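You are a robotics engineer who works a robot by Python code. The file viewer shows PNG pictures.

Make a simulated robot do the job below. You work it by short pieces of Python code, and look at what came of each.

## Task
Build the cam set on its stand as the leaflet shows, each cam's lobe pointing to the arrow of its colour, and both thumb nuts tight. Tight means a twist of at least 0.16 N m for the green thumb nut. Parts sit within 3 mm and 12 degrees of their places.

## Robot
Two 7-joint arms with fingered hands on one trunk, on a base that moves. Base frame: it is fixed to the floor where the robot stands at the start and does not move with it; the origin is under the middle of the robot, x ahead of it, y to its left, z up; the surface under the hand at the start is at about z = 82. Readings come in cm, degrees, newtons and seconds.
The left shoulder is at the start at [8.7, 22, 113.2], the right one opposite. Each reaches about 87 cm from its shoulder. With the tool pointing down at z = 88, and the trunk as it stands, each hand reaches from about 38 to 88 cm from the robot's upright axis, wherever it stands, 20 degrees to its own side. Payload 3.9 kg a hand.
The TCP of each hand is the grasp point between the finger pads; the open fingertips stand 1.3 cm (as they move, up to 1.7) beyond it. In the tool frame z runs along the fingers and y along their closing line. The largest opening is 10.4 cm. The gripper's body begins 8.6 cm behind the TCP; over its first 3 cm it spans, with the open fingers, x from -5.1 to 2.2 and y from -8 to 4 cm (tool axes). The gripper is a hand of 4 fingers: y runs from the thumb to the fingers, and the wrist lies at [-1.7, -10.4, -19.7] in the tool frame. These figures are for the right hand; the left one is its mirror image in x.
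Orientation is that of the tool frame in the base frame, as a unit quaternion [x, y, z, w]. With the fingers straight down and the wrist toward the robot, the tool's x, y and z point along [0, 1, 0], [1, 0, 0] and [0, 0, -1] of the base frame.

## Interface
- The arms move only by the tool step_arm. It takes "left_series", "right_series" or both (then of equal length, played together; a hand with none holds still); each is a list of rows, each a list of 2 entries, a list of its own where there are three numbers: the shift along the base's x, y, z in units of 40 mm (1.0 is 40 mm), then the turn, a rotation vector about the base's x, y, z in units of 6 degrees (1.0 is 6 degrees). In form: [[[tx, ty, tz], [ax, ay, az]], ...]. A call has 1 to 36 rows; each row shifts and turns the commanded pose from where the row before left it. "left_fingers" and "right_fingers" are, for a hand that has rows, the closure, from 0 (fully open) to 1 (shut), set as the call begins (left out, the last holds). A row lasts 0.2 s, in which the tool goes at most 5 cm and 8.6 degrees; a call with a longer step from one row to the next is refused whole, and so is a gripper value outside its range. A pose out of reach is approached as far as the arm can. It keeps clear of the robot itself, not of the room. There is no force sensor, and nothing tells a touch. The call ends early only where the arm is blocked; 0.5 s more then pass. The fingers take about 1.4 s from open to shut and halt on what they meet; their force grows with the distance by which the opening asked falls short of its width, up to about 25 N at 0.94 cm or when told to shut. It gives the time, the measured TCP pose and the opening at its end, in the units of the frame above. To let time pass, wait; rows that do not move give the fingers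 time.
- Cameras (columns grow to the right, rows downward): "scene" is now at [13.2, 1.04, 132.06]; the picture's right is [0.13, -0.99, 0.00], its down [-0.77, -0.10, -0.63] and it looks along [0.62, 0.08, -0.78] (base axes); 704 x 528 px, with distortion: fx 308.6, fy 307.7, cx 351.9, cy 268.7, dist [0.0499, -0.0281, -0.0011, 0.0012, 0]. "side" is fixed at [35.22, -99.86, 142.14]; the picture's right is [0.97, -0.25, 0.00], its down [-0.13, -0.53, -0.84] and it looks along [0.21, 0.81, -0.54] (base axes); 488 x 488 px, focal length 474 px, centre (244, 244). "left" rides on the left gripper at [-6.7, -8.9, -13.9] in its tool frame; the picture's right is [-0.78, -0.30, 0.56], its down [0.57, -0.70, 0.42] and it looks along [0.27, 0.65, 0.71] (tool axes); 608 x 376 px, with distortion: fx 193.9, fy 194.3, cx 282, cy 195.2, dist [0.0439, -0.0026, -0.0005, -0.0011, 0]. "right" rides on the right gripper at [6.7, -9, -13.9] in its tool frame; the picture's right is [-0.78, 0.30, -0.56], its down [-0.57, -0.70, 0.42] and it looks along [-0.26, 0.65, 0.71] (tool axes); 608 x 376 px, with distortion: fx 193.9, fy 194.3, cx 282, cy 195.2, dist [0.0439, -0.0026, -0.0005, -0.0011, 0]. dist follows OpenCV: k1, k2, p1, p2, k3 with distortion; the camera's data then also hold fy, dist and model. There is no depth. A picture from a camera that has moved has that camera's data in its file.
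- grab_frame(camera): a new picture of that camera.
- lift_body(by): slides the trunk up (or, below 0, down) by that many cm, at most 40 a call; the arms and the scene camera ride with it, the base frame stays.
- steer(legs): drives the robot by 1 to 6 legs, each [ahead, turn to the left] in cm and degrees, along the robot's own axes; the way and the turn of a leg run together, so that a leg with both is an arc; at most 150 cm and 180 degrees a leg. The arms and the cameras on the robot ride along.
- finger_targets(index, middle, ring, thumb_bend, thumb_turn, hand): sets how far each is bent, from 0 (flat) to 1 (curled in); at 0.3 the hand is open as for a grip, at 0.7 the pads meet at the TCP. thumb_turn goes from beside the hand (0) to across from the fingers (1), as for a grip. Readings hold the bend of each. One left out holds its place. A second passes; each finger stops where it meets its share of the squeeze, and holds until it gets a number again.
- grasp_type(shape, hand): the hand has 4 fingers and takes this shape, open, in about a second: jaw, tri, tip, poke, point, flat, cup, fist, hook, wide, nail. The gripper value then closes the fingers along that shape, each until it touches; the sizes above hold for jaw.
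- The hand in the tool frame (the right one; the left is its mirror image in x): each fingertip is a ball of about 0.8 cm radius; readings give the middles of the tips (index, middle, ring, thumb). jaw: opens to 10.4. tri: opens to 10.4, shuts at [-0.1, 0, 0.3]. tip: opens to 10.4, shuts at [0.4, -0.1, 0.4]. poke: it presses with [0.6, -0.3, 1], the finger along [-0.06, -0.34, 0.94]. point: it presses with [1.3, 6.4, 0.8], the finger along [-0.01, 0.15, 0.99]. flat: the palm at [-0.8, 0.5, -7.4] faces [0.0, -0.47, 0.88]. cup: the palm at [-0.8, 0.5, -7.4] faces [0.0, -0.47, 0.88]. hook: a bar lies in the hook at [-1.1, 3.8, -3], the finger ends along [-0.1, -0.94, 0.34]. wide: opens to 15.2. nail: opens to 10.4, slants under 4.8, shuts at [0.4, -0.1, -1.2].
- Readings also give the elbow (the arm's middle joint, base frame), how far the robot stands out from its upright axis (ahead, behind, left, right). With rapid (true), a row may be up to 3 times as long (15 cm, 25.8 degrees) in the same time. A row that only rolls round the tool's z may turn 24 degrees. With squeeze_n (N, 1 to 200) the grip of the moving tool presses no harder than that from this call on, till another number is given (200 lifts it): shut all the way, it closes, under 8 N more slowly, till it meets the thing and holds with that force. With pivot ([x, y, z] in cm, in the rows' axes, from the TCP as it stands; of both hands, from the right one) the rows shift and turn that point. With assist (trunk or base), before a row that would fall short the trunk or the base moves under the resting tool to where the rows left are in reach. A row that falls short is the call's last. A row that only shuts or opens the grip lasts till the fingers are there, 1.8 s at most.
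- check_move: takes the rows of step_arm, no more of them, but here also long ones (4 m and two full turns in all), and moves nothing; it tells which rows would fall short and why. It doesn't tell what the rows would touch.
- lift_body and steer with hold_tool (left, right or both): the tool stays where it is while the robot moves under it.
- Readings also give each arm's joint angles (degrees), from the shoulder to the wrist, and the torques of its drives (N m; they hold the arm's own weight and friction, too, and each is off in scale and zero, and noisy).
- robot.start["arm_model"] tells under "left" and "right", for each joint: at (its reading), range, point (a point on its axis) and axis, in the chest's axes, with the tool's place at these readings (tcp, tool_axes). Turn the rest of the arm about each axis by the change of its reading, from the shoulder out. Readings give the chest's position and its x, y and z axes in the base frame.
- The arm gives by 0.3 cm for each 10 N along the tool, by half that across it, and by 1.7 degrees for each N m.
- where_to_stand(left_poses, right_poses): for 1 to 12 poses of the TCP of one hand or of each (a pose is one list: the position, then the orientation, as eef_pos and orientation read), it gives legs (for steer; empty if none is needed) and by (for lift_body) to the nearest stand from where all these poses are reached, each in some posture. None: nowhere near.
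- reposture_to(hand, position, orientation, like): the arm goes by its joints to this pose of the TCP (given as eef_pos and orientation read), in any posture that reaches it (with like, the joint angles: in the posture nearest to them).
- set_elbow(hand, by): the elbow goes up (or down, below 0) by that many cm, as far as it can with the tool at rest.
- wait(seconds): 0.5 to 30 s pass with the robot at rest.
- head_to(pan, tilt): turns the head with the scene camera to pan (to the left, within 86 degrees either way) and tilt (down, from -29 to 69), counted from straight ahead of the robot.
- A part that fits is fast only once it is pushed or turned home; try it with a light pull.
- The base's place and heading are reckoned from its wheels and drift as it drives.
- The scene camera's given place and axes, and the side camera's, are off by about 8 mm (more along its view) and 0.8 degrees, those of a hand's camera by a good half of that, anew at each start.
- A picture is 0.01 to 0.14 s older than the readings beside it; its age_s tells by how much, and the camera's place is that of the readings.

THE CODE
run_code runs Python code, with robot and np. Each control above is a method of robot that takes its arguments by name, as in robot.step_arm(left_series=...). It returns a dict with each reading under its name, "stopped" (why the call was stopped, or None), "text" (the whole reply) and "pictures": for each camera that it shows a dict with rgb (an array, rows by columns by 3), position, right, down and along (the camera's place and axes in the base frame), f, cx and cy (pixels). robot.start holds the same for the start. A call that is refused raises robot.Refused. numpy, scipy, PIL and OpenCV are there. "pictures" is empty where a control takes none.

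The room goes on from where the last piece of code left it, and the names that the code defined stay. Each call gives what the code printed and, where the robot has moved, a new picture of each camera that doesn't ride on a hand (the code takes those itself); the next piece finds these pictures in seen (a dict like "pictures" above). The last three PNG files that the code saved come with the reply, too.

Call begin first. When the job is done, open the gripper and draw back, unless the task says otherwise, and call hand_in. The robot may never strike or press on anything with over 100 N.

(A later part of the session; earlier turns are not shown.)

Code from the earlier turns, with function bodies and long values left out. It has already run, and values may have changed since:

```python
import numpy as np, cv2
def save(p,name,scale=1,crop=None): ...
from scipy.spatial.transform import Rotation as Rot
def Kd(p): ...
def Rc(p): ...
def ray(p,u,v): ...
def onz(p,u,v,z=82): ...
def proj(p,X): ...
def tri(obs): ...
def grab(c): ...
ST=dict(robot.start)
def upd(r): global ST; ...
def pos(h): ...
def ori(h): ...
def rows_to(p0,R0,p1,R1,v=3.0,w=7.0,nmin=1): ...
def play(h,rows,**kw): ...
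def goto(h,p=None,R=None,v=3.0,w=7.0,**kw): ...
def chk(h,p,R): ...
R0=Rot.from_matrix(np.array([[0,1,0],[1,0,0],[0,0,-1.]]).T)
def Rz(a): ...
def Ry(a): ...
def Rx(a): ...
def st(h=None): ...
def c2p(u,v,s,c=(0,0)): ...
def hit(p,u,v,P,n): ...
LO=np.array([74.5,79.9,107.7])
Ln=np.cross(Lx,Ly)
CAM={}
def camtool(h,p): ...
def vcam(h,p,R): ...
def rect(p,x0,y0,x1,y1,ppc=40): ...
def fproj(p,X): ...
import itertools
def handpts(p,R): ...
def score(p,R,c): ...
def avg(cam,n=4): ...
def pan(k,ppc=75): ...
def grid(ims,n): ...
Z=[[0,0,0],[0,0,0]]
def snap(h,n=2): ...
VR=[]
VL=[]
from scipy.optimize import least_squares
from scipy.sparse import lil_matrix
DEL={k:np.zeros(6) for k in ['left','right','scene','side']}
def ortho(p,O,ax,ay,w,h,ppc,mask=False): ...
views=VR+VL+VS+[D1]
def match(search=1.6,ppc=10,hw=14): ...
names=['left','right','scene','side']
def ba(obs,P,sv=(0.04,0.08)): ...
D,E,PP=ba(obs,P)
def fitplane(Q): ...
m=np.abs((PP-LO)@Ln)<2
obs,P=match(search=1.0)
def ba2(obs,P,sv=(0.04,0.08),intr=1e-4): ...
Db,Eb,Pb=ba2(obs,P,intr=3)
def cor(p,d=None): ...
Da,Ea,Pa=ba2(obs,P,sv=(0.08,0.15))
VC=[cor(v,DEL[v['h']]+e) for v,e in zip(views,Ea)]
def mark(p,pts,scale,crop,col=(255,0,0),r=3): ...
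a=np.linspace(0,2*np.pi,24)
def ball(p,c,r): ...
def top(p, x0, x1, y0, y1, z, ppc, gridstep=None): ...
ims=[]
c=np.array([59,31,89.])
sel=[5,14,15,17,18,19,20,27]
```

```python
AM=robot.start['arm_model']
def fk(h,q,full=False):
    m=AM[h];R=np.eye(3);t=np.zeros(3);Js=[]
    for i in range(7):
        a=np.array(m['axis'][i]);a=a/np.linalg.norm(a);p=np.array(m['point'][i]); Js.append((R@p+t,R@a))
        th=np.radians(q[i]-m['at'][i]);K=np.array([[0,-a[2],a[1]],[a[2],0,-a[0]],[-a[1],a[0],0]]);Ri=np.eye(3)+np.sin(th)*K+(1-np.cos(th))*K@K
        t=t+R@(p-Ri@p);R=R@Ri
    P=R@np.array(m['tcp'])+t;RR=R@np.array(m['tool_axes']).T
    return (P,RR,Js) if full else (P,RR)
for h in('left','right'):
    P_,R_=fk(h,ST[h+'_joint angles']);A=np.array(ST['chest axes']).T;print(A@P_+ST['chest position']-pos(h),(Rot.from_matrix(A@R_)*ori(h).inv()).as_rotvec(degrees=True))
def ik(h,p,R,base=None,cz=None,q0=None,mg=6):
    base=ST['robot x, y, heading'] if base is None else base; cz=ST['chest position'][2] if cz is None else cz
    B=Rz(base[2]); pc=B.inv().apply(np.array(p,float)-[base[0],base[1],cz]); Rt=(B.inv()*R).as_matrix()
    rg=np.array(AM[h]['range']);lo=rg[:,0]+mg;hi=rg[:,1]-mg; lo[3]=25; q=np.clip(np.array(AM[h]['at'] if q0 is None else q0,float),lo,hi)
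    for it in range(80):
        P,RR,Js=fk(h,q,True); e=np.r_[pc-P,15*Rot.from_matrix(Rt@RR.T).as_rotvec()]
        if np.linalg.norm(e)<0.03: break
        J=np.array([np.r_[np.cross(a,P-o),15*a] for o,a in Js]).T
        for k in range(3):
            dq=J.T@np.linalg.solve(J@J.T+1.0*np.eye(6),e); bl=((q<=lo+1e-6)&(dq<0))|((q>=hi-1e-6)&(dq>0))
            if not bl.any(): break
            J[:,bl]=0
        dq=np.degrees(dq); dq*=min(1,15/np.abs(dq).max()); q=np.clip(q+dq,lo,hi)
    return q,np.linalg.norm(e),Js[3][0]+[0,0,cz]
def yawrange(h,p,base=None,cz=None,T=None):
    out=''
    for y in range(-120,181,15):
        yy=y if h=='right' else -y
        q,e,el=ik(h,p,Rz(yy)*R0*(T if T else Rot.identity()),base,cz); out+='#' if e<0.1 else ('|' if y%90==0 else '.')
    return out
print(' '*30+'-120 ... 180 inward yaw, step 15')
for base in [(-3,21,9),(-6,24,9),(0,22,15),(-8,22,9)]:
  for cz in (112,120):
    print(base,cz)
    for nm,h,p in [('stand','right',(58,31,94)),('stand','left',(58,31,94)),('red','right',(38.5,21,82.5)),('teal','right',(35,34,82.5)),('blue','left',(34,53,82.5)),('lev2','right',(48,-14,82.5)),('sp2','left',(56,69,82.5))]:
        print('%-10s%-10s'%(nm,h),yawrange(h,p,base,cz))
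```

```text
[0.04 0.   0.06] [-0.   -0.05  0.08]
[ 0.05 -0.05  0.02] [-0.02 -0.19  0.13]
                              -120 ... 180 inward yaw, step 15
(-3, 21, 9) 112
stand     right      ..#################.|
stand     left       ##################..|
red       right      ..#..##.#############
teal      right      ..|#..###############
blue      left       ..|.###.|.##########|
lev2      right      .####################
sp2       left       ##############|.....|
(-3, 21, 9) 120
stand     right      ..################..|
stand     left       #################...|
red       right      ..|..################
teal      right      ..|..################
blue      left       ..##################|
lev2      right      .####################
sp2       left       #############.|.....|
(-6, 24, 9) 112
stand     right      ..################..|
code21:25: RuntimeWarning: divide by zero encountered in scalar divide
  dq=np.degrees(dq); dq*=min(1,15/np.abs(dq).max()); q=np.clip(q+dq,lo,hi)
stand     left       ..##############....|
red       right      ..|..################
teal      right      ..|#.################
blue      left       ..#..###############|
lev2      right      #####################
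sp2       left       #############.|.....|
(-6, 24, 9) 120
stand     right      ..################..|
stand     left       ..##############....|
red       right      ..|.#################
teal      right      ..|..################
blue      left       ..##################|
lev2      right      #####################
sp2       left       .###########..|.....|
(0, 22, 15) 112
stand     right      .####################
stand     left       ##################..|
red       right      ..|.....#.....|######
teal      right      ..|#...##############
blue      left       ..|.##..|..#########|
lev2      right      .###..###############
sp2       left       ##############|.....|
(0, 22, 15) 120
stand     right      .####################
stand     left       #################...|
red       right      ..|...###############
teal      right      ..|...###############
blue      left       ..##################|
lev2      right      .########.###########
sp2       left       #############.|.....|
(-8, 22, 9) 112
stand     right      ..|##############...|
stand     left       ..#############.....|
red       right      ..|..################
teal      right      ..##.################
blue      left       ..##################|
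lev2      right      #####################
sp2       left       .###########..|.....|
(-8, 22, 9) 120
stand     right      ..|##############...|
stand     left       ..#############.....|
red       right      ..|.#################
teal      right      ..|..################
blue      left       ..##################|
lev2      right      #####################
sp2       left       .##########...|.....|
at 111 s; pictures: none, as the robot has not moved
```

```python
CMD={}
def meas(h):
    p=grab(h); Rt=Rot.from_matrix(Rc(p)@CAM[h][1].T); return np.array(p['position'])-Rt.apply(CAM[h][0]),Rt
c0=pos('left').copy()
rng=np.random.default_rng(0); cum=np.zeros(3)
for i in range(10):
    tgt=rng.uniform(-1.5,1.5,3); d=tgt-cum; cum=tgt
    play('left',[[d/4,[0,0,0]]]); P_,R_=fk('left',ST['left_joint angles']);A=np.array(ST['chest axes']).T
    m=meas('left')[0]
    print(pos('left')-c0-cum,m-c0-cum,A@P_+ST['chest position']-c0-cum,(ori('left')*R0.inv()).as_rotvec(degrees=True),ST['time'])
```

```text
[-0.07 -0.07 -0.13] [-0.    0.09 -0.05] [-0.03 -0.01 -0.01] [0. 0. 0.] 112.1
[-0.01  0.04 -0.16] [ 0.03 -0.05 -0.11] [ 0.    0.06 -0.02] [0. 0. 0.] 112.9
[0.12 0.08 0.06] [-0.    0.   -0.03] [0.01 0.01 0.05] [0. 0. 0.] 113.7
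[ 0.02  0.02 -0.08] [-0.01  0.03 -0.13] [-0.03  0.03  0.01] [-0.08  0.08  0.  ] 114.3
[0.07 0.04 0.03] [-0.09  0.09  0.  ] [-0.14  0.05  0.  ] [0. 0. 0.] 115.7
[ 0.08 -0.06 -0.02] [ 0.05 -0.16  0.04] [ 0.15 -0.11 -0.06] [0. 0. 0.] 116.4
[ 0.01 -0.07  0.03] [-0.05 -0.04 -0.08] [ 0.02 -0.04  0.03] [0. 0. 0.] 117.1
[-0.02  0.05  0.04] [-0.05  0.07 -0.19] [ 0.05 -0.02 -0.11] [0. 0. 0.] 117.9
[ 0.1  -0.14 -0.03] [ 0.13  0.02 -0.11] [ 0.14  0.04 -0.08] [0. 0. 0.] 119.1
[0.02 0.09 0.07] [-0.04  0.18 -0.1 ] [-0.03  0.02 -0.11] [0. 0. 0.] 120.5
at 120 s; pictures: scene, side
```

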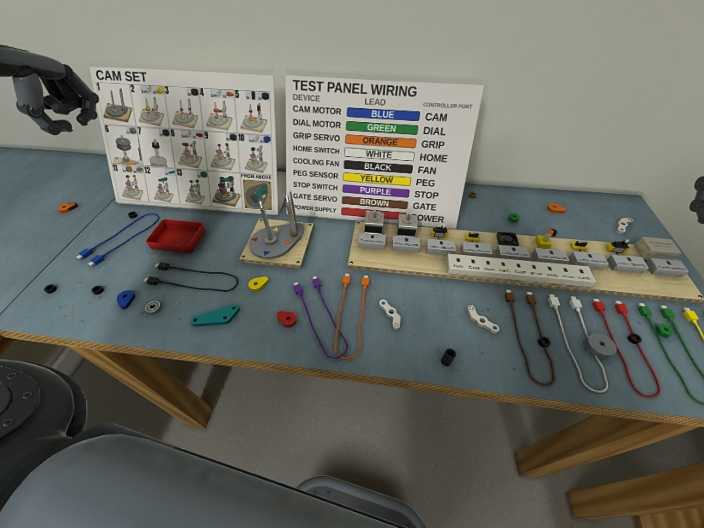

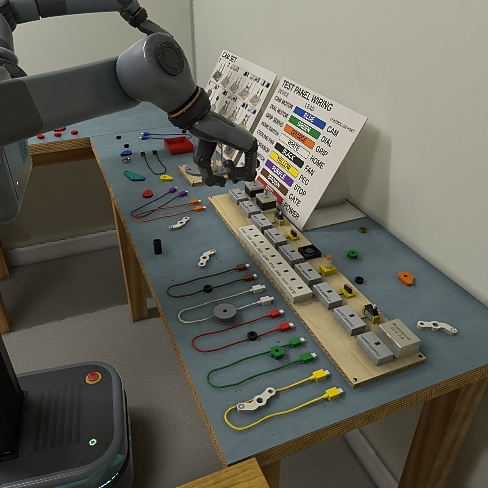

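```python
def est(h,p=None):
    p=grab(h) if p is None else p
    Rt=Rot.from_matrix(Rc(p)@CAM[h][1].T); pc=np.array(p['position'])-Rt.apply(CAM[h][0])
    P_,R_=fk(h,ST[h+'_joint angles']);A=np.array(ST['chest axes']).T; pf=A@P_+ST['chest position']
    Rm=Rot.concatenate([Rt,ori(h)]).mean()
    ps=[pc,pos(h)]+([pf] if np.linalg.norm(pf-pos(h))<0.3 else [])
    return np.mean(ps,0),Rm
def sync(h): CMD[h]=list(est(h))
def play(h,rows,**kw):
    r=None
    for i in range(0,len(rows),36):
        ch=[[[float(x) for x in t],[float(x) for x in w]] for t,w in rows[i:i+36]]
        a={h+'_series':ch}; k=dict(kw)
        if 'g' in k:
            g=k.pop('g')
            if g is not None: a[h+'_fingers']=float(g)
        r=upd(robot.step_arm(**a,**k))
        if r.get('stopped'): sync(h); break
        for t,w in ch: CMD[h]=[CMD[h][0]+4*np.array(t),Rot.from_rotvec(6*np.array(w),degrees=True)*CMD[h][1]]
    return r
def goto(h,p=None,R=None,v=3.0,w=7.0,quiet=False,**kw):
    p=CMD[h][0] if p is None else np.array(p,float); R=CMD[h][1] if R is None else R
    r=play(h,rows_to(CMD[h][0],CMD[h][1],p,R,v,w),**kw)
    e=pos(h)-p; a=(ori(h)*R.inv()).magnitude()*180/np.pi
    if (np.linalg.norm(e)>0.35 or a>1) and not quiet: print('goto err',h,e,round(a,2))
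    if r.get('stopped'): raise RuntimeError('stopped: '+str(r['stopped']))
    return r
def rel(h,d,**kw): return goto(h,CMD[h][0]+np.array(d,float),**kw)
def ccam(h,P_,R_,p):
    q=dict(p); M=R_.as_matrix()@CAM[h][1]; q['position']=P_+R_.apply(CAM[h][0]); q['right'],q['down'],q['along']=M.T; q['h']=h; return cor(q)
def look(h,n=2):
    p=avg(h,n); P_,R_=est(h,p); q=ccam(h,P_,R_,p); q['tp']=P_; q['tR']=R_; q['tips']=np.array(ST[h+'_fingertips']); return q
def scene(n=2):
    q=avg('scene',n); q['h']='scene'; return cor(q)
sync('left');sync('right')
def camover(h,xy,z,R): 
    o=R.apply(CAM[h][0]); return np.array([xy[0]-o[0],xy[1]-o[1],z])
PARTS=dict(lev2=(48.3,-14.3),sp3=(46.6,-24.5),pul=(48.6,-33.5),sp4=(51.5,-39.5),nutA=(55,-45.3),lev3=(48.8,-53.5),long=(38.5,-8),lev1=(45.3,2.3))
SV={}
for k in ['lev3','nutA','sp4','pul','sp3','lev2']:
    R=Rz(20)*R0; p=camover('right',np.array(PARTS[k])-[3,-1],90,R); goto('right',p+[0,0,5 if k=='lev3' else 0],R);goto('right',p,R); SV[k]=look('right')
save(grid([top(SV[k],PARTS[k][0]-5,PARTS[k][0]+5,PARTS[k][1]-5,PARTS[k][1]+5,82.8,45,2) for k in SV],3),'a.png'); save(SV['pul'],'b.png',2)
```

```text
at 132 s; pictures: scene, side, a.png, b.png
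```

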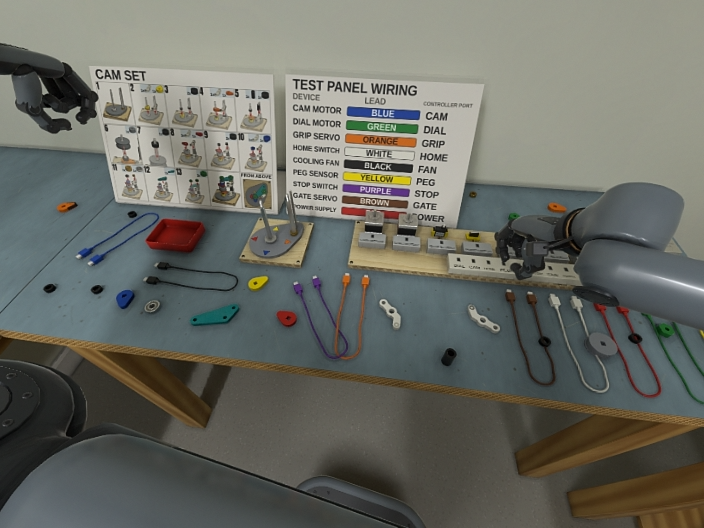

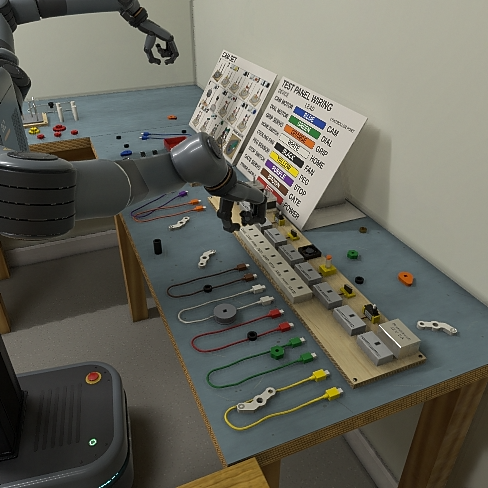

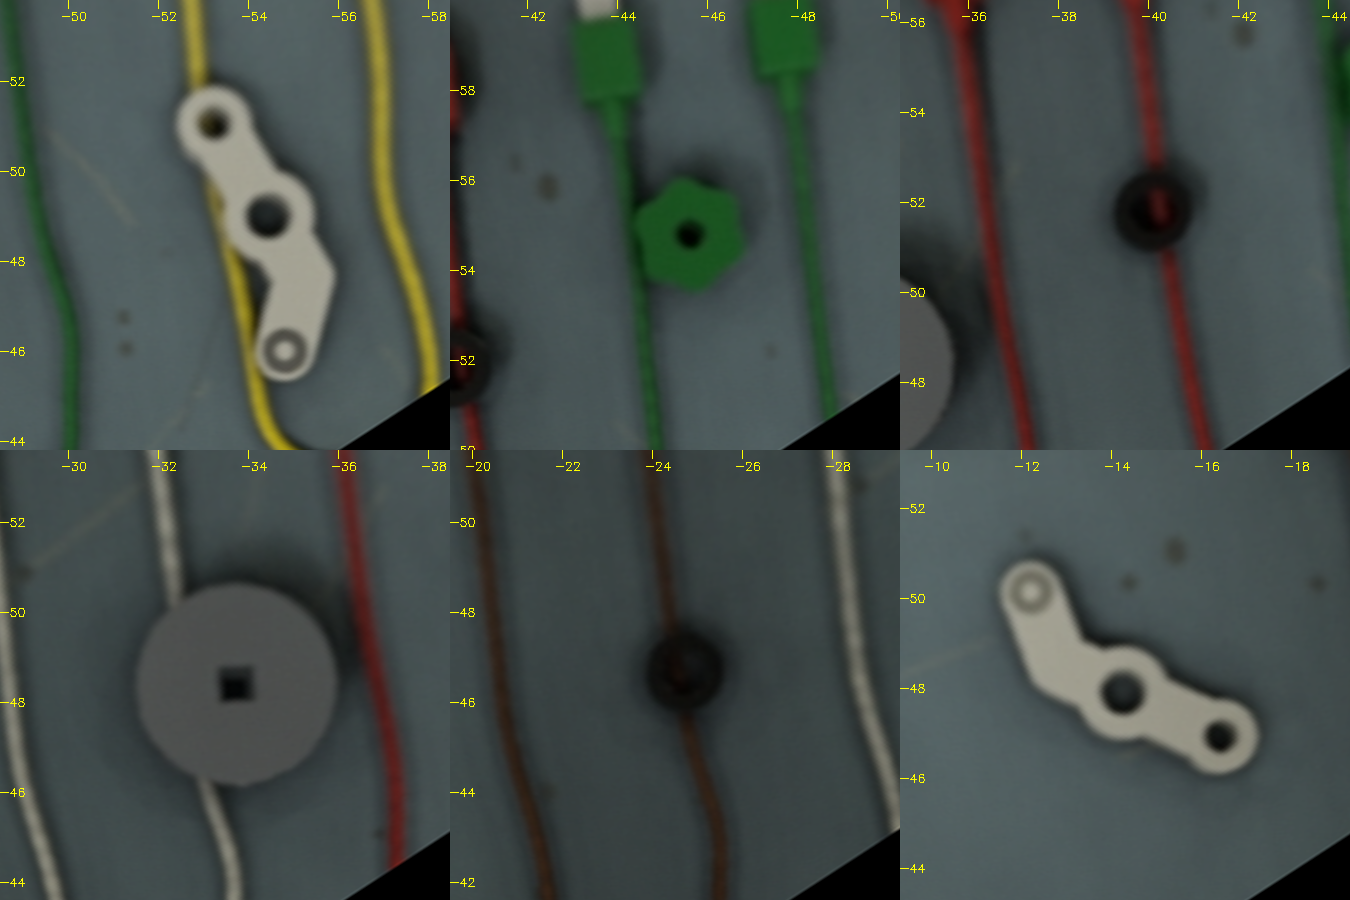

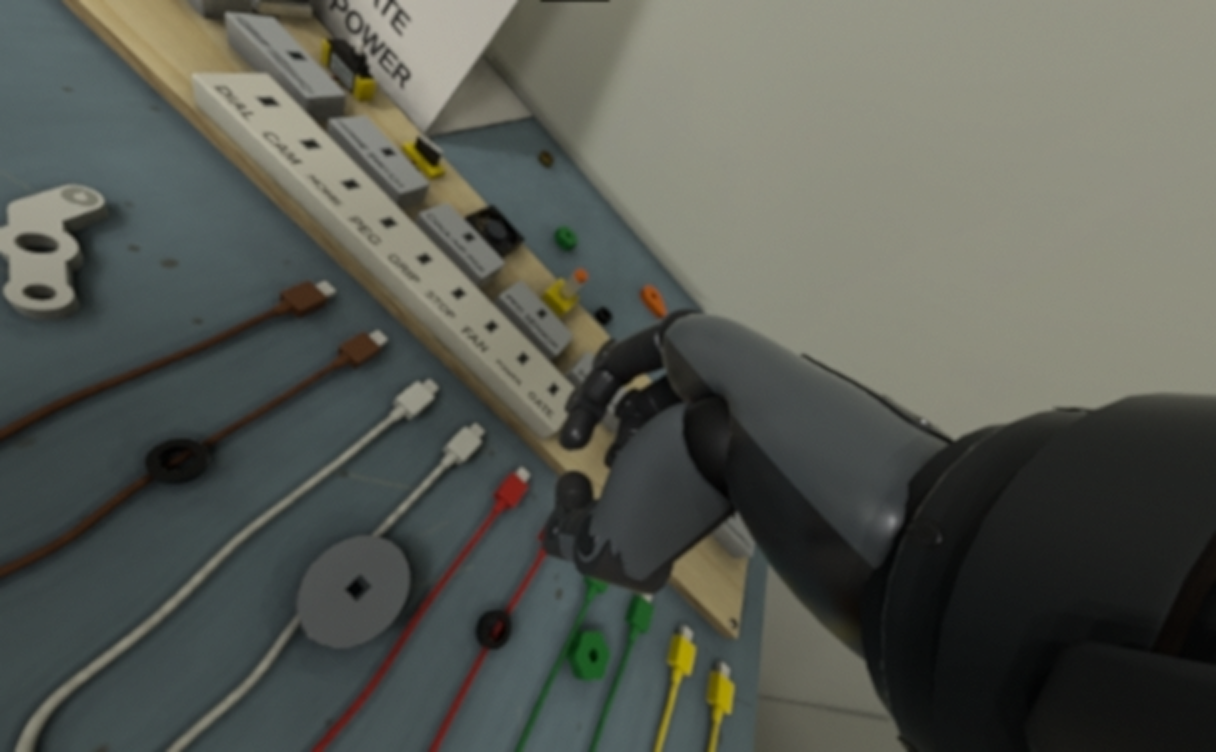

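```python
def zfit(vs,xy,r,z0=81.5,z1=85):
    zs=np.arange(z0,z1,0.04);sc=[]
    for z in zs:
        ims=[cv2.GaussianBlur(top(v,xy[0]-r,xy[0]+r,xy[1]-r,xy[1]+r,z,15).astype(np.float32),(0,0),1) for v in vs]
        ims=[(i-i.mean((0,1))).ravel() for i in ims]; ims=[i/np.linalg.norm(i) for i in ims]
        sc.append(np.mean([a@b for a,b in itertools.combinations(ims,2)]))
    i=int(np.argmax(sc)); return round(zs[i],2),round(float(sc[i]),2)
print('roller lev2',zfit([SV['lev2'],SV['sp3'],SV['pul']],(50.15,-12.2),0.55))
print('roller lev3',zfit([SV['lev3'],SV['nutA']],(46,-54.7),0.55))
print('spot',zfit([SV['lev2'],SV['sp3'],SV['pul']],(51.05,-15.4),0.5),zfit([SV['lev2'],SV['sp3'],SV['pul']],(50.3,-18.6),0.5),zfit([SV['nutA'],SV['sp4'],SV['lev3']],(55.8,-42.4),0.6))
print('pul',zfit([SV['pul'],SV['sp4'],SV['sp3']],(48.4,-33.7),0.8))
print('nut',zfit([SV['nutA'],SV['sp4'],SV['lev3']],(54.8,-45.6),0.7))
print('sp4',zfit([SV['nutA'],SV['sp4'],SV['pul']],(51.8,-40.1),1.1),'sp3',zfit([SV['sp3'],SV['sp4'],SV['pul']],(46.7,-24.7),1.1))
print('cable',zfit([SV['pul'],SV['sp4'],SV['sp3']],(44.5,-33.6),1))
D2=avg('side',4); D2['h']='side'; D2=cor(D2); save(D2,'a.png',7,(185,275,305,425))
```

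```text
roller lev2 (np.float64(82.78), 0.8)
code24:6: RuntimeWarning: invalid value encountered in divide
  ims=[(i-i.mean((0,1))).ravel() for i in ims]; ims=[i/np.linalg.norm(i) for i in ims]
roller lev3 (np.float64(81.5), nan)
spot (np.float64(81.98), 0.97) (np.float64(81.98), 0.96) (np.float64(81.54), 0.89)
pul (np.float64(83.46), 0.95)
nut (np.float64(82.94), 0.94)
sp4 (np.float64(82.06), 0.93) sp3 (np.float64(83.82), nan)
cable (np.float64(84.26), nan)
at 132 s; pictures: a.png
```

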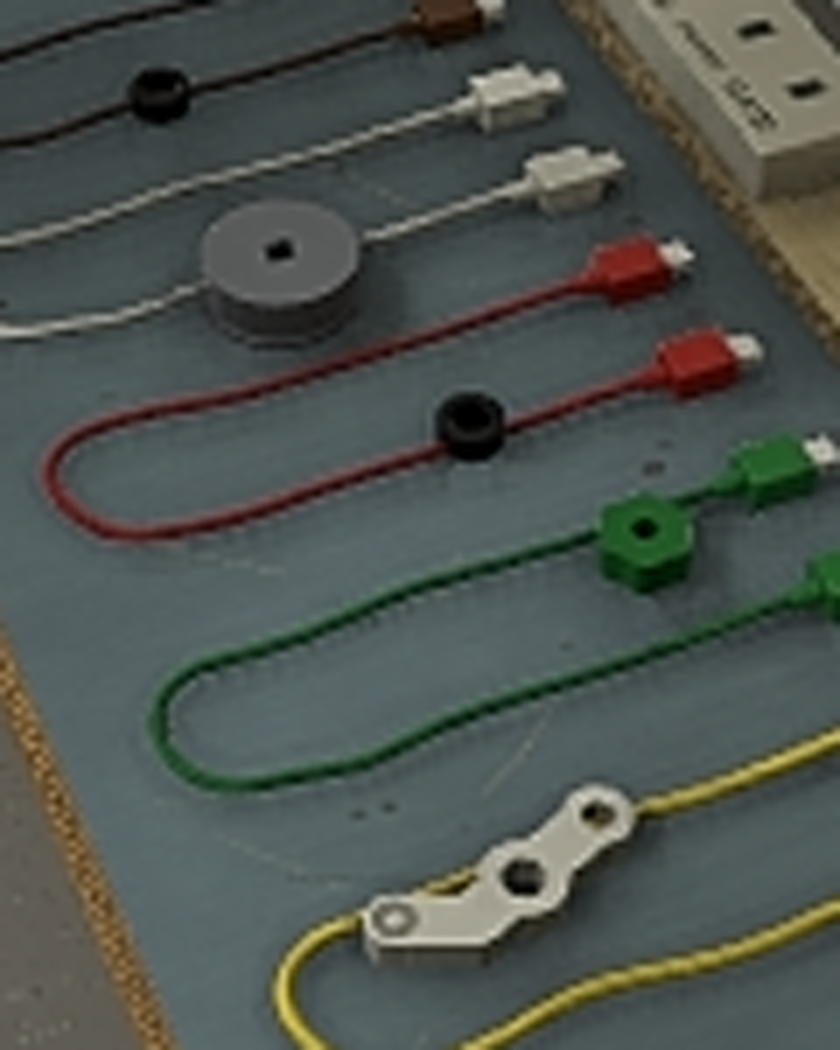

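```python
h='right'
R=Rz(90)*R0
goto(h,[50,-18,92],Rz(55)*R0); goto(h,[44,-16,87],R,g=0.72)
play(h,[Z]); print(ST['right_grip_width'],ST['right_fingertips'])
goto(h,[44,-16,82.6],R,v=1.5)
for z in np.arange(82.3,81.0,-0.15):
    goto(h,[44,-16,z],R,quiet=True); e=est(h)[0]; T=np.array(ST['right_fingertips'])
    print(round(z,2),e-CMD[h][0],T[0],T[3],ST['right_joint torques'],ST['right_grip_width'])
    if e[2]-z>0.16: break
q=look(h); save(q,'a.png',5,(215,150,365,300))
```

```text
2.89 [[0.91, 2.15, -1.14], [-1.14, -0.41, -4.59], [-3.02, -0.68, -5.42], [0.04, -2.26, -1.36]]
82.3 [ 0.12 -0.03  0.08] [ 0.91  2.15 -1.14] [ 0.04 -2.26 -1.36] [10.45, 8.17, 8.9, -1.11, -0.26, 0.62, -0.23] 2.89
82.15 [-0.04 -0.05  0.03] [ 0.91  2.15 -1.14] [ 0.04 -2.26 -1.36] [10.39, 8.03, 8.78, -1.32, -0.36, 0.72, -0.13] 2.89
82.0 [0.08 0.04 0.08] [ 0.91  2.15 -1.14] [ 0.04 -2.26 -1.36] [10.2, 8.24, 8.83, -1.14, -0.33, 0.71, -0.18] 2.89
81.85 [0.02 0.05 0.04] [ 0.91  2.15 -1.14] [ 0.04 -2.26 -1.36] [10.31, 8.16, 9.0, -1.05, -0.34, 0.66, -0.18] 2.89
81.7 [ 0.07 -0.02  0.1 ] [ 0.91  2.15 -1.14] [ 0.04 -2.26 -1.36] [10.35, 8.18, 8.94, -1.2, -0.36, 0.72, -0.21] 2.89
81.55 [-0.02 -0.07  0.06] [ 0.91  2.15 -1.14] [ 0.04 -2.26 -1.36] [10.29, 8.24, 8.83, -1.17, -0.36, 0.76, -0.24] 2.89
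81.4 [0.04 0.05 0.14] [ 0.91  2.15 -1.14] [ 0.04 -2.26 -1.36] [9.8, 7.88, 8.2, -1.0, -0.33, 0.54, -0.23] 2.93
81.25 [0.03 0.12 0.24] [ 0.91  2.15 -1.14] [ 0.04 -2.26 -1.36] [8.35, 8.05, 6.9, -1.63, -0.54, 0.23, -0.4] 2.87
at 141 s; pictures: scene, side, a.png
```

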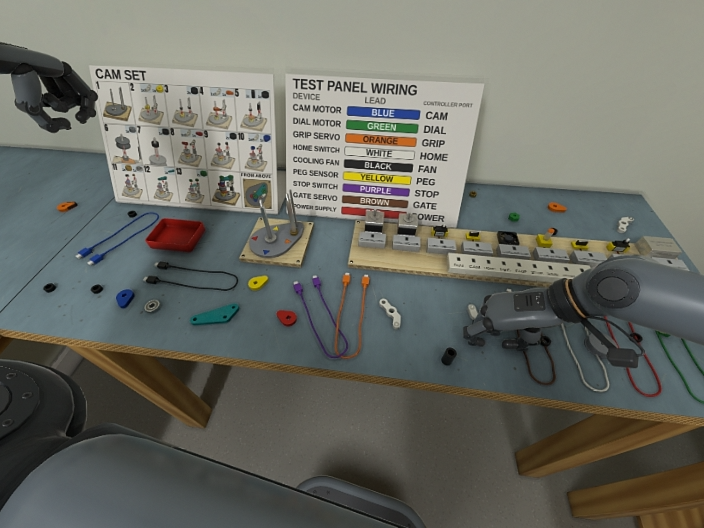

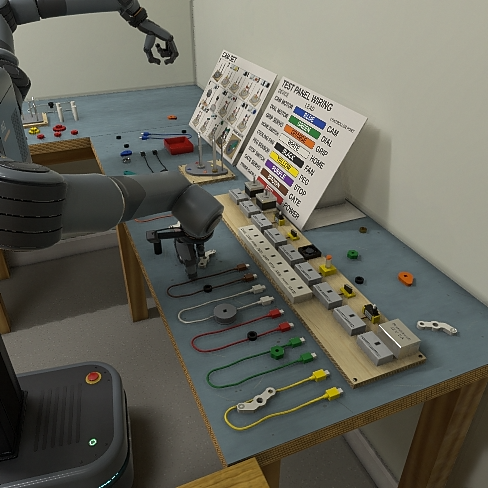

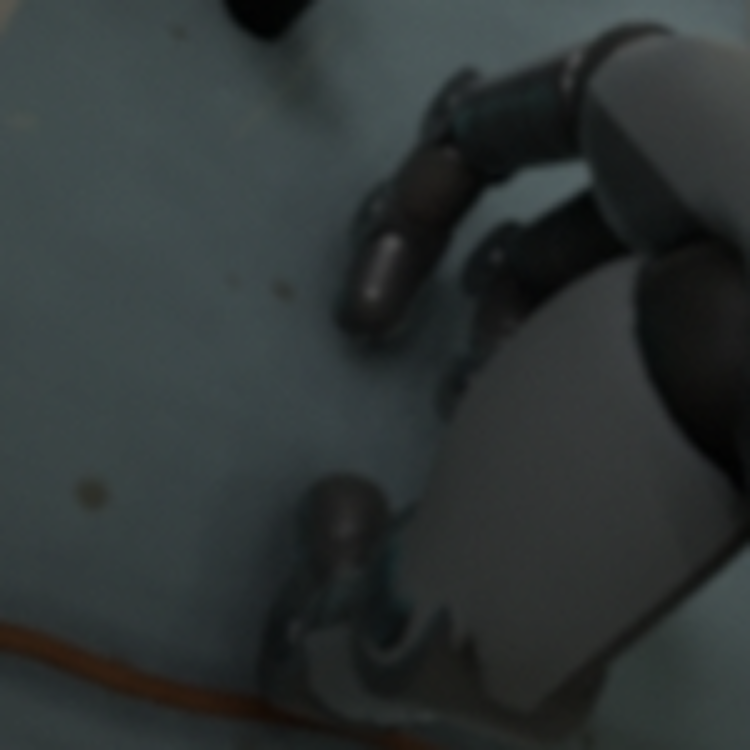

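```python
goto(h,[44,-16,88],R,v=1.5)
from scipy.ndimage import map_coordinates, gaussian_filter1d
def circ(r,c=(0,0),n=None,hole=False):
    n=n or max(24,int(2*np.pi*r/0.1)); a=np.arange(n)*2*np.pi/n; N=np.c_[np.cos(a),np.sin(a)]
    return np.c_[np.array(c)+r*N,-N if hole else N,np.full(n,hole)]
def outline(prims,step=0.1):
    S=200;W=4000;m=np.zeros((W,W),np.uint8)
    for pr in prims:
        pts=np.vstack([circ(max(r,0.002),(x,y),90)[:,:2] for x,y,r in pr]); hull=cv2.convexHull(np.round((pts*S+W/2)*16).astype(np.int32)); cv2.fillConvexPoly(m,hull,1,shift=4)
    c=max(cv2.findContours(m,cv2.RETR_EXTERNAL,cv2.CHAIN_APPROX_NONE)[0],key=len)[:,0].astype(float)
    c=(gaussian_filter1d(c,5,axis=0,mode='wrap')-W/2)/S
    if np.sum(c[:,0]*np.roll(c[:,1],-1)-c[:,1]*np.roll(c[:,0],-1))<0: c=c[::-1]
    t=np.roll(c,-2,0)-np.roll(c,2,0);t/=np.linalg.norm(t,axis=1)[:,None];k=int(step*S*0.9)
    return np.c_[c,t[:,1],-t[:,0],np.zeros(len(c))][::k]
def sq(s,n=5):
    o=[]
    for a in range(4):
        N=np.array([np.cos(a*np.pi/2),np.sin(a*np.pi/2)]);T=np.array([-N[1],N[0]])
        for u in np.linspace(-.3,.3,n)*s: o.append([*(N*s/2+T*u),*(-N),1])
    return np.array(o)
def edges(M,t,P_,R_,cam,both=True):
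    # part frame: origin at the top face, z up.  returns points, 3D normals, kind
    X=np.c_[M[:,:2],np.zeros(len(M))];N=np.c_[M[:,2:4],np.zeros(len(M))];hole=M[:,4]>0
    C=R_.inv().apply(np.array(cam['position'])-P_); face=((C-X)*N).sum(1)>0
    dn=np.array([0,0,-t])
    if C[2]>0:
        keep=np.ones(len(M),bool) if both else (~face|hole)
        b=face&~hole; return np.vstack([X[keep],X[b]+dn]),np.vstack([N[keep],N[b]])
    if C[2]<-t:
        keep=np.ones(len(M),bool) if both else (~face|hole)
        b=face&~hole; return np.vstack([X[keep]+dn,X[b]]),np.vstack([N[keep],N[b]])
    b=face&~hole; return np.vstack([X[b]+dn,X[b]]),np.vstack([N[b],N[b]])
def search(cam,Xw,Nw,rng_):
    if 'g' not in cam: cam['g']=[np.sqrt(cam['rgb'][...,c].astype(float)+4)*16 for c in range(3)]
    Tw=Nw; uv=fproj(cam,Xw); t=fproj(cam,Xw+Tw*0.02)-uv; t/=np.linalg.norm(t,axis=1)[:,None]+1e-9; n=np.c_[t[:,1],-t[:,0]]
    s=np.arange(-rng_-0.75,rng_+0.76,0.25); pts=uv[:,None]+s[None,:,None]*n[:,None]
    pr=np.stack([sum(map_coordinates(g,[pts[...,1]+k*t[:,None,1],pts[...,0]+k*t[:,None,0]],order=1,mode='nearest') for k in(-.7,0,.7))/3 for g in cam['g']],-1)
    g=np.linalg.norm(gaussian_filter1d(pr,2.0,axis=1,order=1,mode='nearest'),axis=2)*4
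    gw=g*np.exp(-0.5*(s/(rng_*0.8))**2); ok=np.zeros_like(g,bool); ok[:,3:-3]=(g[:,3:-3]>=g[:,2:-4])&(g[:,3:-3]>=g[:,4:-2])
    i=np.argmax(gw*ok,1);k=np.arange(len(i));i=np.clip(i,1,len(s)-2);a,b,c=g[k,i-1],g[k,i],g[k,i+1]
    d=s[i]+0.25*np.clip(0.5*(a-c)/np.minimum(a-2*b+c,-1e-6),-1,1)
    H,W=cam['rgb'].shape[:2]; ins=(uv[:,0]>4)&(uv[:,0]<W-4)&(uv[:,1]>4)&(uv[:,1]<H-4)
    return uv+d[:,None]*n,n,b*ok[k,i]*ins
def occl(cam,Xw,caps):
    o=np.array(cam['position']);v=np.zeros(len(Xw),bool);D=Xw-o;L=np.linalg.norm(D,axis=1);D=D/L[:,None]
    for c,r in caps:
        s=D@(c-o); d=np.linalg.norm(o+D*s[:,None]-c,axis=1); v|=(d<r)&(s<L+0.5)
    return v
def fitpart(cams,model,P0,R0_,free='xy',caps=(),rngs=(4,3,2,2,1.5),dims=None,gmin=6,prior=None):
    # model(dims)->(M,t,both); free: letters of x y z a(rx) b(ry) c(rz)
    idx=['xyzabc'.index(c) for c in free]; d0=np.array(dims if dims is not None else [],float); x=np.zeros(len(idx)+len(d0)); P0=np.array(P0,float)
    def pose(x):
        v=np.zeros(6);v[idx]=x[:len(idx)];return P0+v[:3],Rot.from_rotvec(v[3:]*0.5)*R0_,d0+x[len(idx):]
    for rg in rngs:
        P_,R_,dd=pose(x);M,t,both=model(dd) if len(d0) else model();dat=[]
        for cam in cams:
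            X,N=edges(M,t,P_,R_,cam,both);Xw=P_+R_.apply(X);T=R_.apply(np.cross([0,0,1.],N))
            uv,n,g=search(cam,Xw,T,rg);w=np.clip((g-gmin)/15,0,1)*~occl(cam,Xw,caps);dat.append((cam,X,N,uv,n,w))
        def f(y):
            Py,Ry_,dy=pose(y);r=[]
            for cam,X,N,uv,n,w in dat:
                if len(d0):
                    M2,t2,_=model(dy);M3=M.copy();M3[:,:2]=M2[:,:2]
                    # keep the same edge choice, move the points
                    ii=np.argmin(np.linalg.norm(X[:,None,:2]-M[None,:,:2],axis=2),1);X=np.c_[M2[ii,:2],X[:,2]*t2/t]
                r.append(((fproj(cam,Py+Ry_.apply(X))-uv)*n).sum(1)*np.sqrt(w))
            return np.r_[np.concatenate(r),y*(0.05 if prior is None else np.array(prior))]
        o=least_squares(f,x,loss='cauchy',f_scale=0.25*rg if rg>2 else 0.35);x=o.x
    P_,R_,dd=pose(x);w=np.concatenate([d[5] for d in dat]);r=o.fun[:len(w)][w>0.2]
    return dict(p=P_,R=R_,dims=dd,M=M,t=t,both=both,n=int((w>0.2).sum()),inl=float(np.mean(np.abs(r)<0.5)) if len(r) else 0,rms=float(np.median(np.abs(r))) if len(r) else 9)
def show(cams,F,size=420,half=None,gain=1.0,extra=None):
    ims=[]
    for cam in cams:
        X,N=edges(F['M'],F['t'],F['p'],F['R'],cam,True);Xw=F['p']+F['R'].apply(X);uv=fproj(cam,Xw)
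        c=(uv.max(0)+uv.min(0))/2;hh=half or max(18,(uv.max(0)-uv.min(0)).max()*0.5+9)
        ims.append(zoom(cam,c,hh,size,Xw if extra is None else np.vstack([Xw,extra]),gain))
    return ims
def zoom(cam,c,hh,size=420,pts=None,gain=1.0,col=(255,0,255)):
    s=size/(2*hh);A=np.array([[s,0,size/2-s*c[0]],[0,s,size/2-s*c[1]]]);im=cv2.warpAffine(cam['rgb'],A,(size,size),flags=cv2.INTER_CUBIC)
    if gain!=1: im=(255*(im/255.)**(1/gain)).astype(np.uint8)
    if pts is not None and len(pts):
        for u,v in fproj(cam,pts)@A[:,:2].T+A[:,2]:
            if abs(u)<1e4 and abs(v)<1e4: cv2.circle(im,(int(round(u)),int(round(v))),1,col,-1)
    return im
def yawof(R_): v=R_.apply([1,0,0]); return np.degrees(np.arctan2(v[1],v[0]))
def rep(F,nm=''): print(nm,'p',F['p'].round(2),'yaw %.1f'%yawof(F['R']),'up',F['R'].apply([0,0,1]).round(3)[:2],'dims',F['dims'],'n',F['n'],'inl %.2f med %.2f'%(F['inl'],F['rms']))
def mlev(d=(2.4,1.03,0.82,0.7,-1.55,-0.3,-2.8,-1.2,0.47,0.33)):
    return np.vstack([outline([[(0,0,d[1])],[(d[0],0,d[2])],[(0,0,d[3]),(d[0],0,d[3])],[(0,0,d[3]),(d[4],d[5],d[3])],[(d[4],d[5],d[3]),(d[6],d[7],d[3])]]),circ(d[8],hole=True),circ(d[9],(d[0],0),hole=True)]),0.8,True
a0=np.degrees(np.arctan2(-16.42+14.26,46.94-47.9));e1=Rz(a0).apply([1,0,0]);e2=Rz(a0).apply([0,1,0])
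im=ortho(SV['lev2'],np.array([47.9,-14.26,82.8])-4*e1+3*e2,e1,-e2,8,6,120).copy()
for i in range(9): cv2.line(im,(i*120,0),(i*120,720),(0,255,0),1); cv2.line(im,(0,i*120),(960,i*120),(0,255,0),1)
save(im,'a.png')
mring=lambda d=(0.8,0.7):(circ(d[0],n=50),d[1],False)
ims=[]
for k,vs,c in [('sp4',[SV['sp4'],SV['nutA'],SV['pul'],D2],(51.8,-40.1)),('sp3',[SV['sp3'],SV['pul'],D2,VC[-2]],(46.7,-24.7))]:
    F=fitpart(vs[:3] if k=='sp4' else vs[:2],mring,[*c,82.7],Rz(0),'xy',dims=(0.8,0.7));rep(F,k);ims+=show(vs,F,300,gain=1.8)
save(grid(ims,4),'b.png')
```

```text
sp4 p [ 51.82 -40.24  82.7 ] yaw 0.0 up [0. 0.] dims [0.85 0.71] n 148 inl 0.71 med 0.26
sp3 p [ 46.71 -24.76  82.7 ] yaw 0.0 up [0. 0.] dims [0.83 1.03] n 93 inl 0.78 med 0.24
at 142 s; pictures: scene, side, a.png, b.png
```

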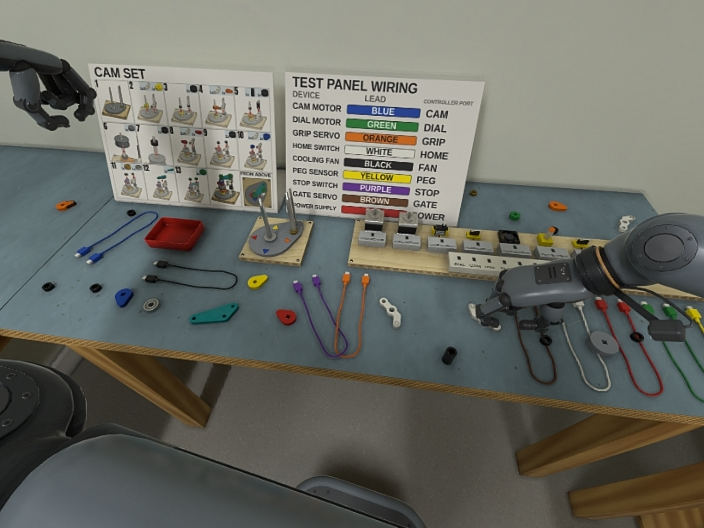

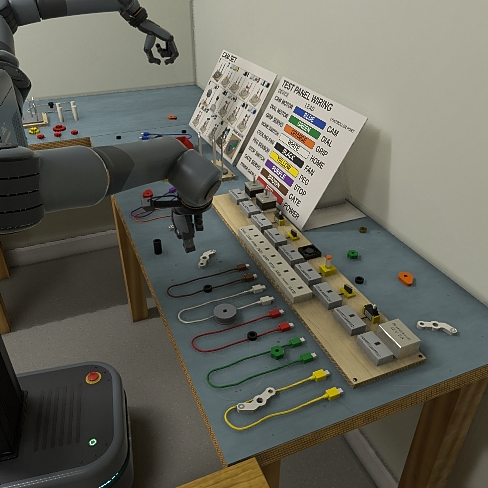

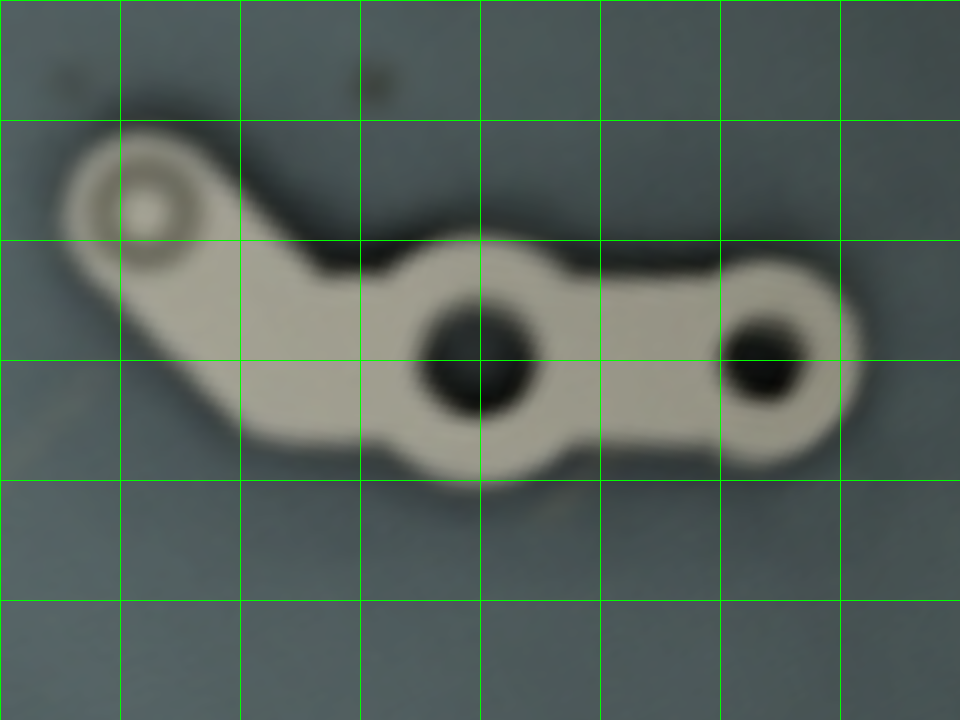

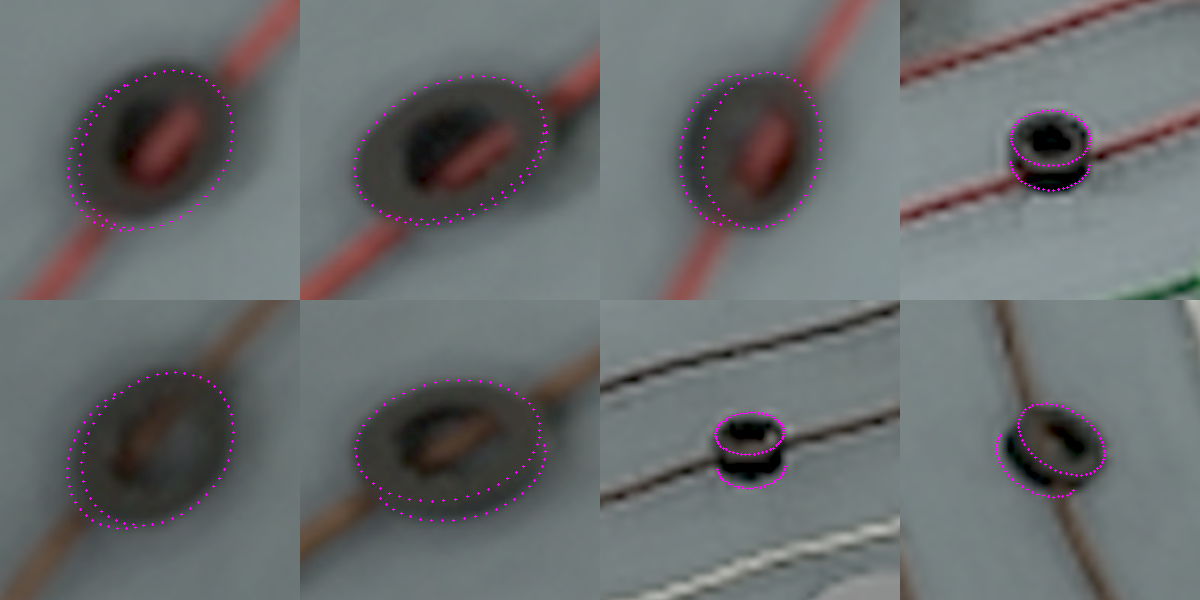

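```python
MLEV=mlev((2.4,1.05,0.85,0.7,-1.6,0,-2.8,1.2,0.5,0.35)); mlever=lambda: MLEV
def tau(h): return np.array(ST[h+'_joint torques'],float)
def force(h,t0,t1=None):
    t1=tau(h) if t1 is None else t1
    P_,R_,Js=fk(h,ST[h+'_joint angles'],True);A=np.array(ST['chest axes']).T
    J=np.array([np.cross(a,(P_-o)/100) for o,a in Js]);w=1/np.array([.12,.12,.12,.1,.05,.05,.05])
    return A@np.linalg.lstsq(J*w[:,None],-(t1-t0)*w,rcond=None)[0]
def tips(h): return np.array(ST[h+'_fingertips'])
def mid(h): T=tips(h); return (T[0]+T[3])/2
def gfor(w): return float(np.clip(1-w/10.35,0,1))
def down(h,z,step=0.1,Fmax=1.5,verbose=False,lat=None):
    t0=tau(h);F=np.zeros(3)
    while CMD[h][0][2]>z+1e-3:
        rel(h,[0,0,-min(step,CMD[h][0][2]-z)],quiet=True);F=force(h,t0)
        if verbose: print(round(CMD[h][0][2],2),F.round(1))
        if F[2]>Fmax or (lat and np.linalg.norm(F[:2])>lat): return True,F
    return False,F
def trim(h,n=1):
    # correct the tracked command by the mean of the pose readings
    e,Re=est(h); return e-CMD[h][0]
h='right';R=Rz(95)*R0;c=np.array([46.71,-24.76,0])
play(h,[Z],g=0.74);m=mid(h);print(m,ST['right_grip_width'])
p=c-R.apply([m[0],m[1],0])
goto(h,p+[0,0,86],R);goto(h,p+[0,0,83],R,v=1.5);goto(h,p+[0,0,82.0],R,v=0.5);print(trim(h))
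print(down(h,81.2,0.1,1.0,True))
q0=look(h)
play(h,[Z],g=1,squeeze_n=5);print(ST['right_grip_width'],tips(h),ST['time']);q1=look(h)
rel(h,[0,0,4],v=0.8);print(ST['right_grip_width'],tips(h));q2=look(h)
D3=avg('side',2);D3['h']='side';D3=cor(D3)
save(grid([zoom(q,(285,225),35,400,gain=1.8) for q in(q0,q1,q2)]+[zoom(D3,fproj(D3,q2['tp'])[0],30,400,gain=1.5)],4),'a.png')
```

```text
[ 0.51 -0.12 -1.26] 2.71
[-0.05  0.03  0.12]
81.9 [ 0.1 -0.5 -0.1]
81.8 [ 0.2 -0.5 -0.2]
81.7 [ 0.6 -0.2 -2. ]
81.6 [ 0.3 -0.2 -0.5]
81.5 [ 0.3 -0.5  1. ]
81.4 [-0.  -0.7  2.1]
(True, array([-0.03, -0.68,  2.08]))
1.72 [[ 0.82  1.28 -1.2 ]
 [-1.08 -0.39 -4.54]
 [-3.02 -0.68 -5.42]
 [ 0.12 -1.88 -1.31]] 149.5
1.31 [[ 0.78  1.23 -1.1 ]
 [-1.11 -0.46 -5.28]
 [-3.08 -0.6  -5.89]
 [ 0.04 -1.74 -1.33]]
at 151 s; pictures: scene, side, a.png
```

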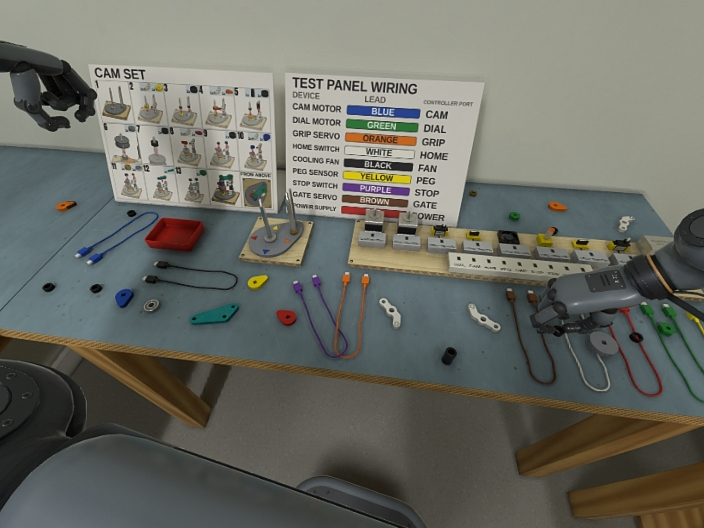

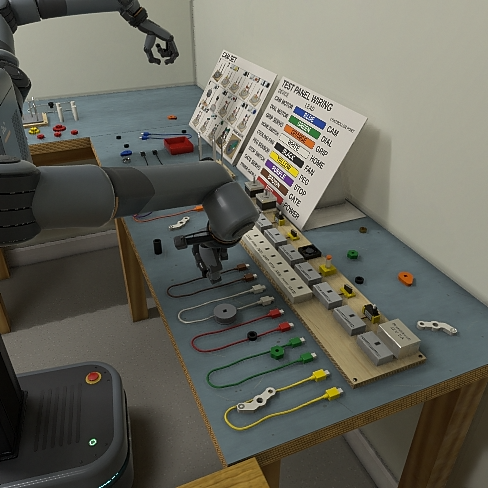

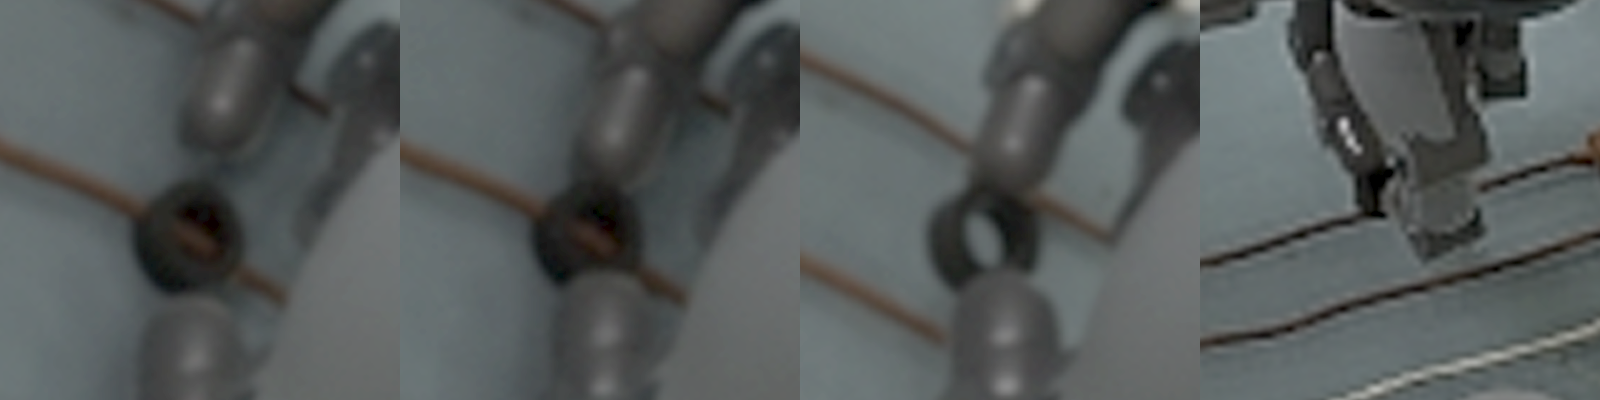

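```python
goto('right',[50,-8,92],Rz(30)*R0,v=2); goto('right',[52,0,92],Rz(0)*R0,v=2)
tgt=CMD['right'][0]+[0,0.5,1]
def aim(h,tgt,R,uv,dist):
    v=vcam(h,[0,0,0],R);o,r=ray(v,*uv);return np.array(tgt)-r*dist-o
Rl=Rz(-20)*Ry(-45)*R0
for uv in [(450,100),(430,150)]:
    pl=aim('left',tgt,Rl,uv,15);v=vcam('left',pl,Rl);print(pl,v['position'],chk('left',pl,Rl))
Rl=Rz(-55)*Ry(-45)*R0
for uv in [(450,100),(430,150)]:
    pl=aim('left',tgt,Rl,uv,15);v=vcam('left',pl,Rl);print(pl,v['position'],chk('left',pl,Rl))
q=look('right');S=scene();print(ST['right_grip_width'])
save(grid([zoom(q,(285,225),25,500,gain=1.8),zoom(S,fproj(S,tgt)[0],25,500,gain=1.8)],2),'a.png')
```

```text
[59.49 12.4  91.37] [42.12 11.62 94.9 ] every row is in reach
left fingertips at the last pose, as now bent (base frame): [[59.2, 11.6, 93.1], [56.6, 14.5, 94.3], [56.4, 16.6, 94.7], [57.6, 13.0, 91.3]]
[58.43 10.84 93.21] [41.06 10.06 96.74] every row is in reach
left fingertips at the last pose, as now bent (base frame): [[58.1, 10.0, 94.9], [55.6, 13.0, 96.1], [55.4, 15.1, 96.5], [56.6, 11.4, 93.1]]
[64.96  5.95 91.37] [50.29 15.28 94.9 ] every row is in reach
left fingertips at the last pose, as now bent (base frame): [[64.3, 5.4, 93.0], [63.9, 9.3, 94.3], [65.0, 11.1, 94.6], [63.9, 7.4, 91.2]]
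[63.2   5.28 93.21] [48.52 14.6  96.74] every row is in reach
left fingertips at the last pose, as now bent (base frame): [[62.5, 4.7, 94.9], [62.2, 8.6, 96.1], [63.2, 10.4, 96.5], [62.1, 6.7, 93.1]]
0.0
at 155 s; pictures: scene, side, a.png
```

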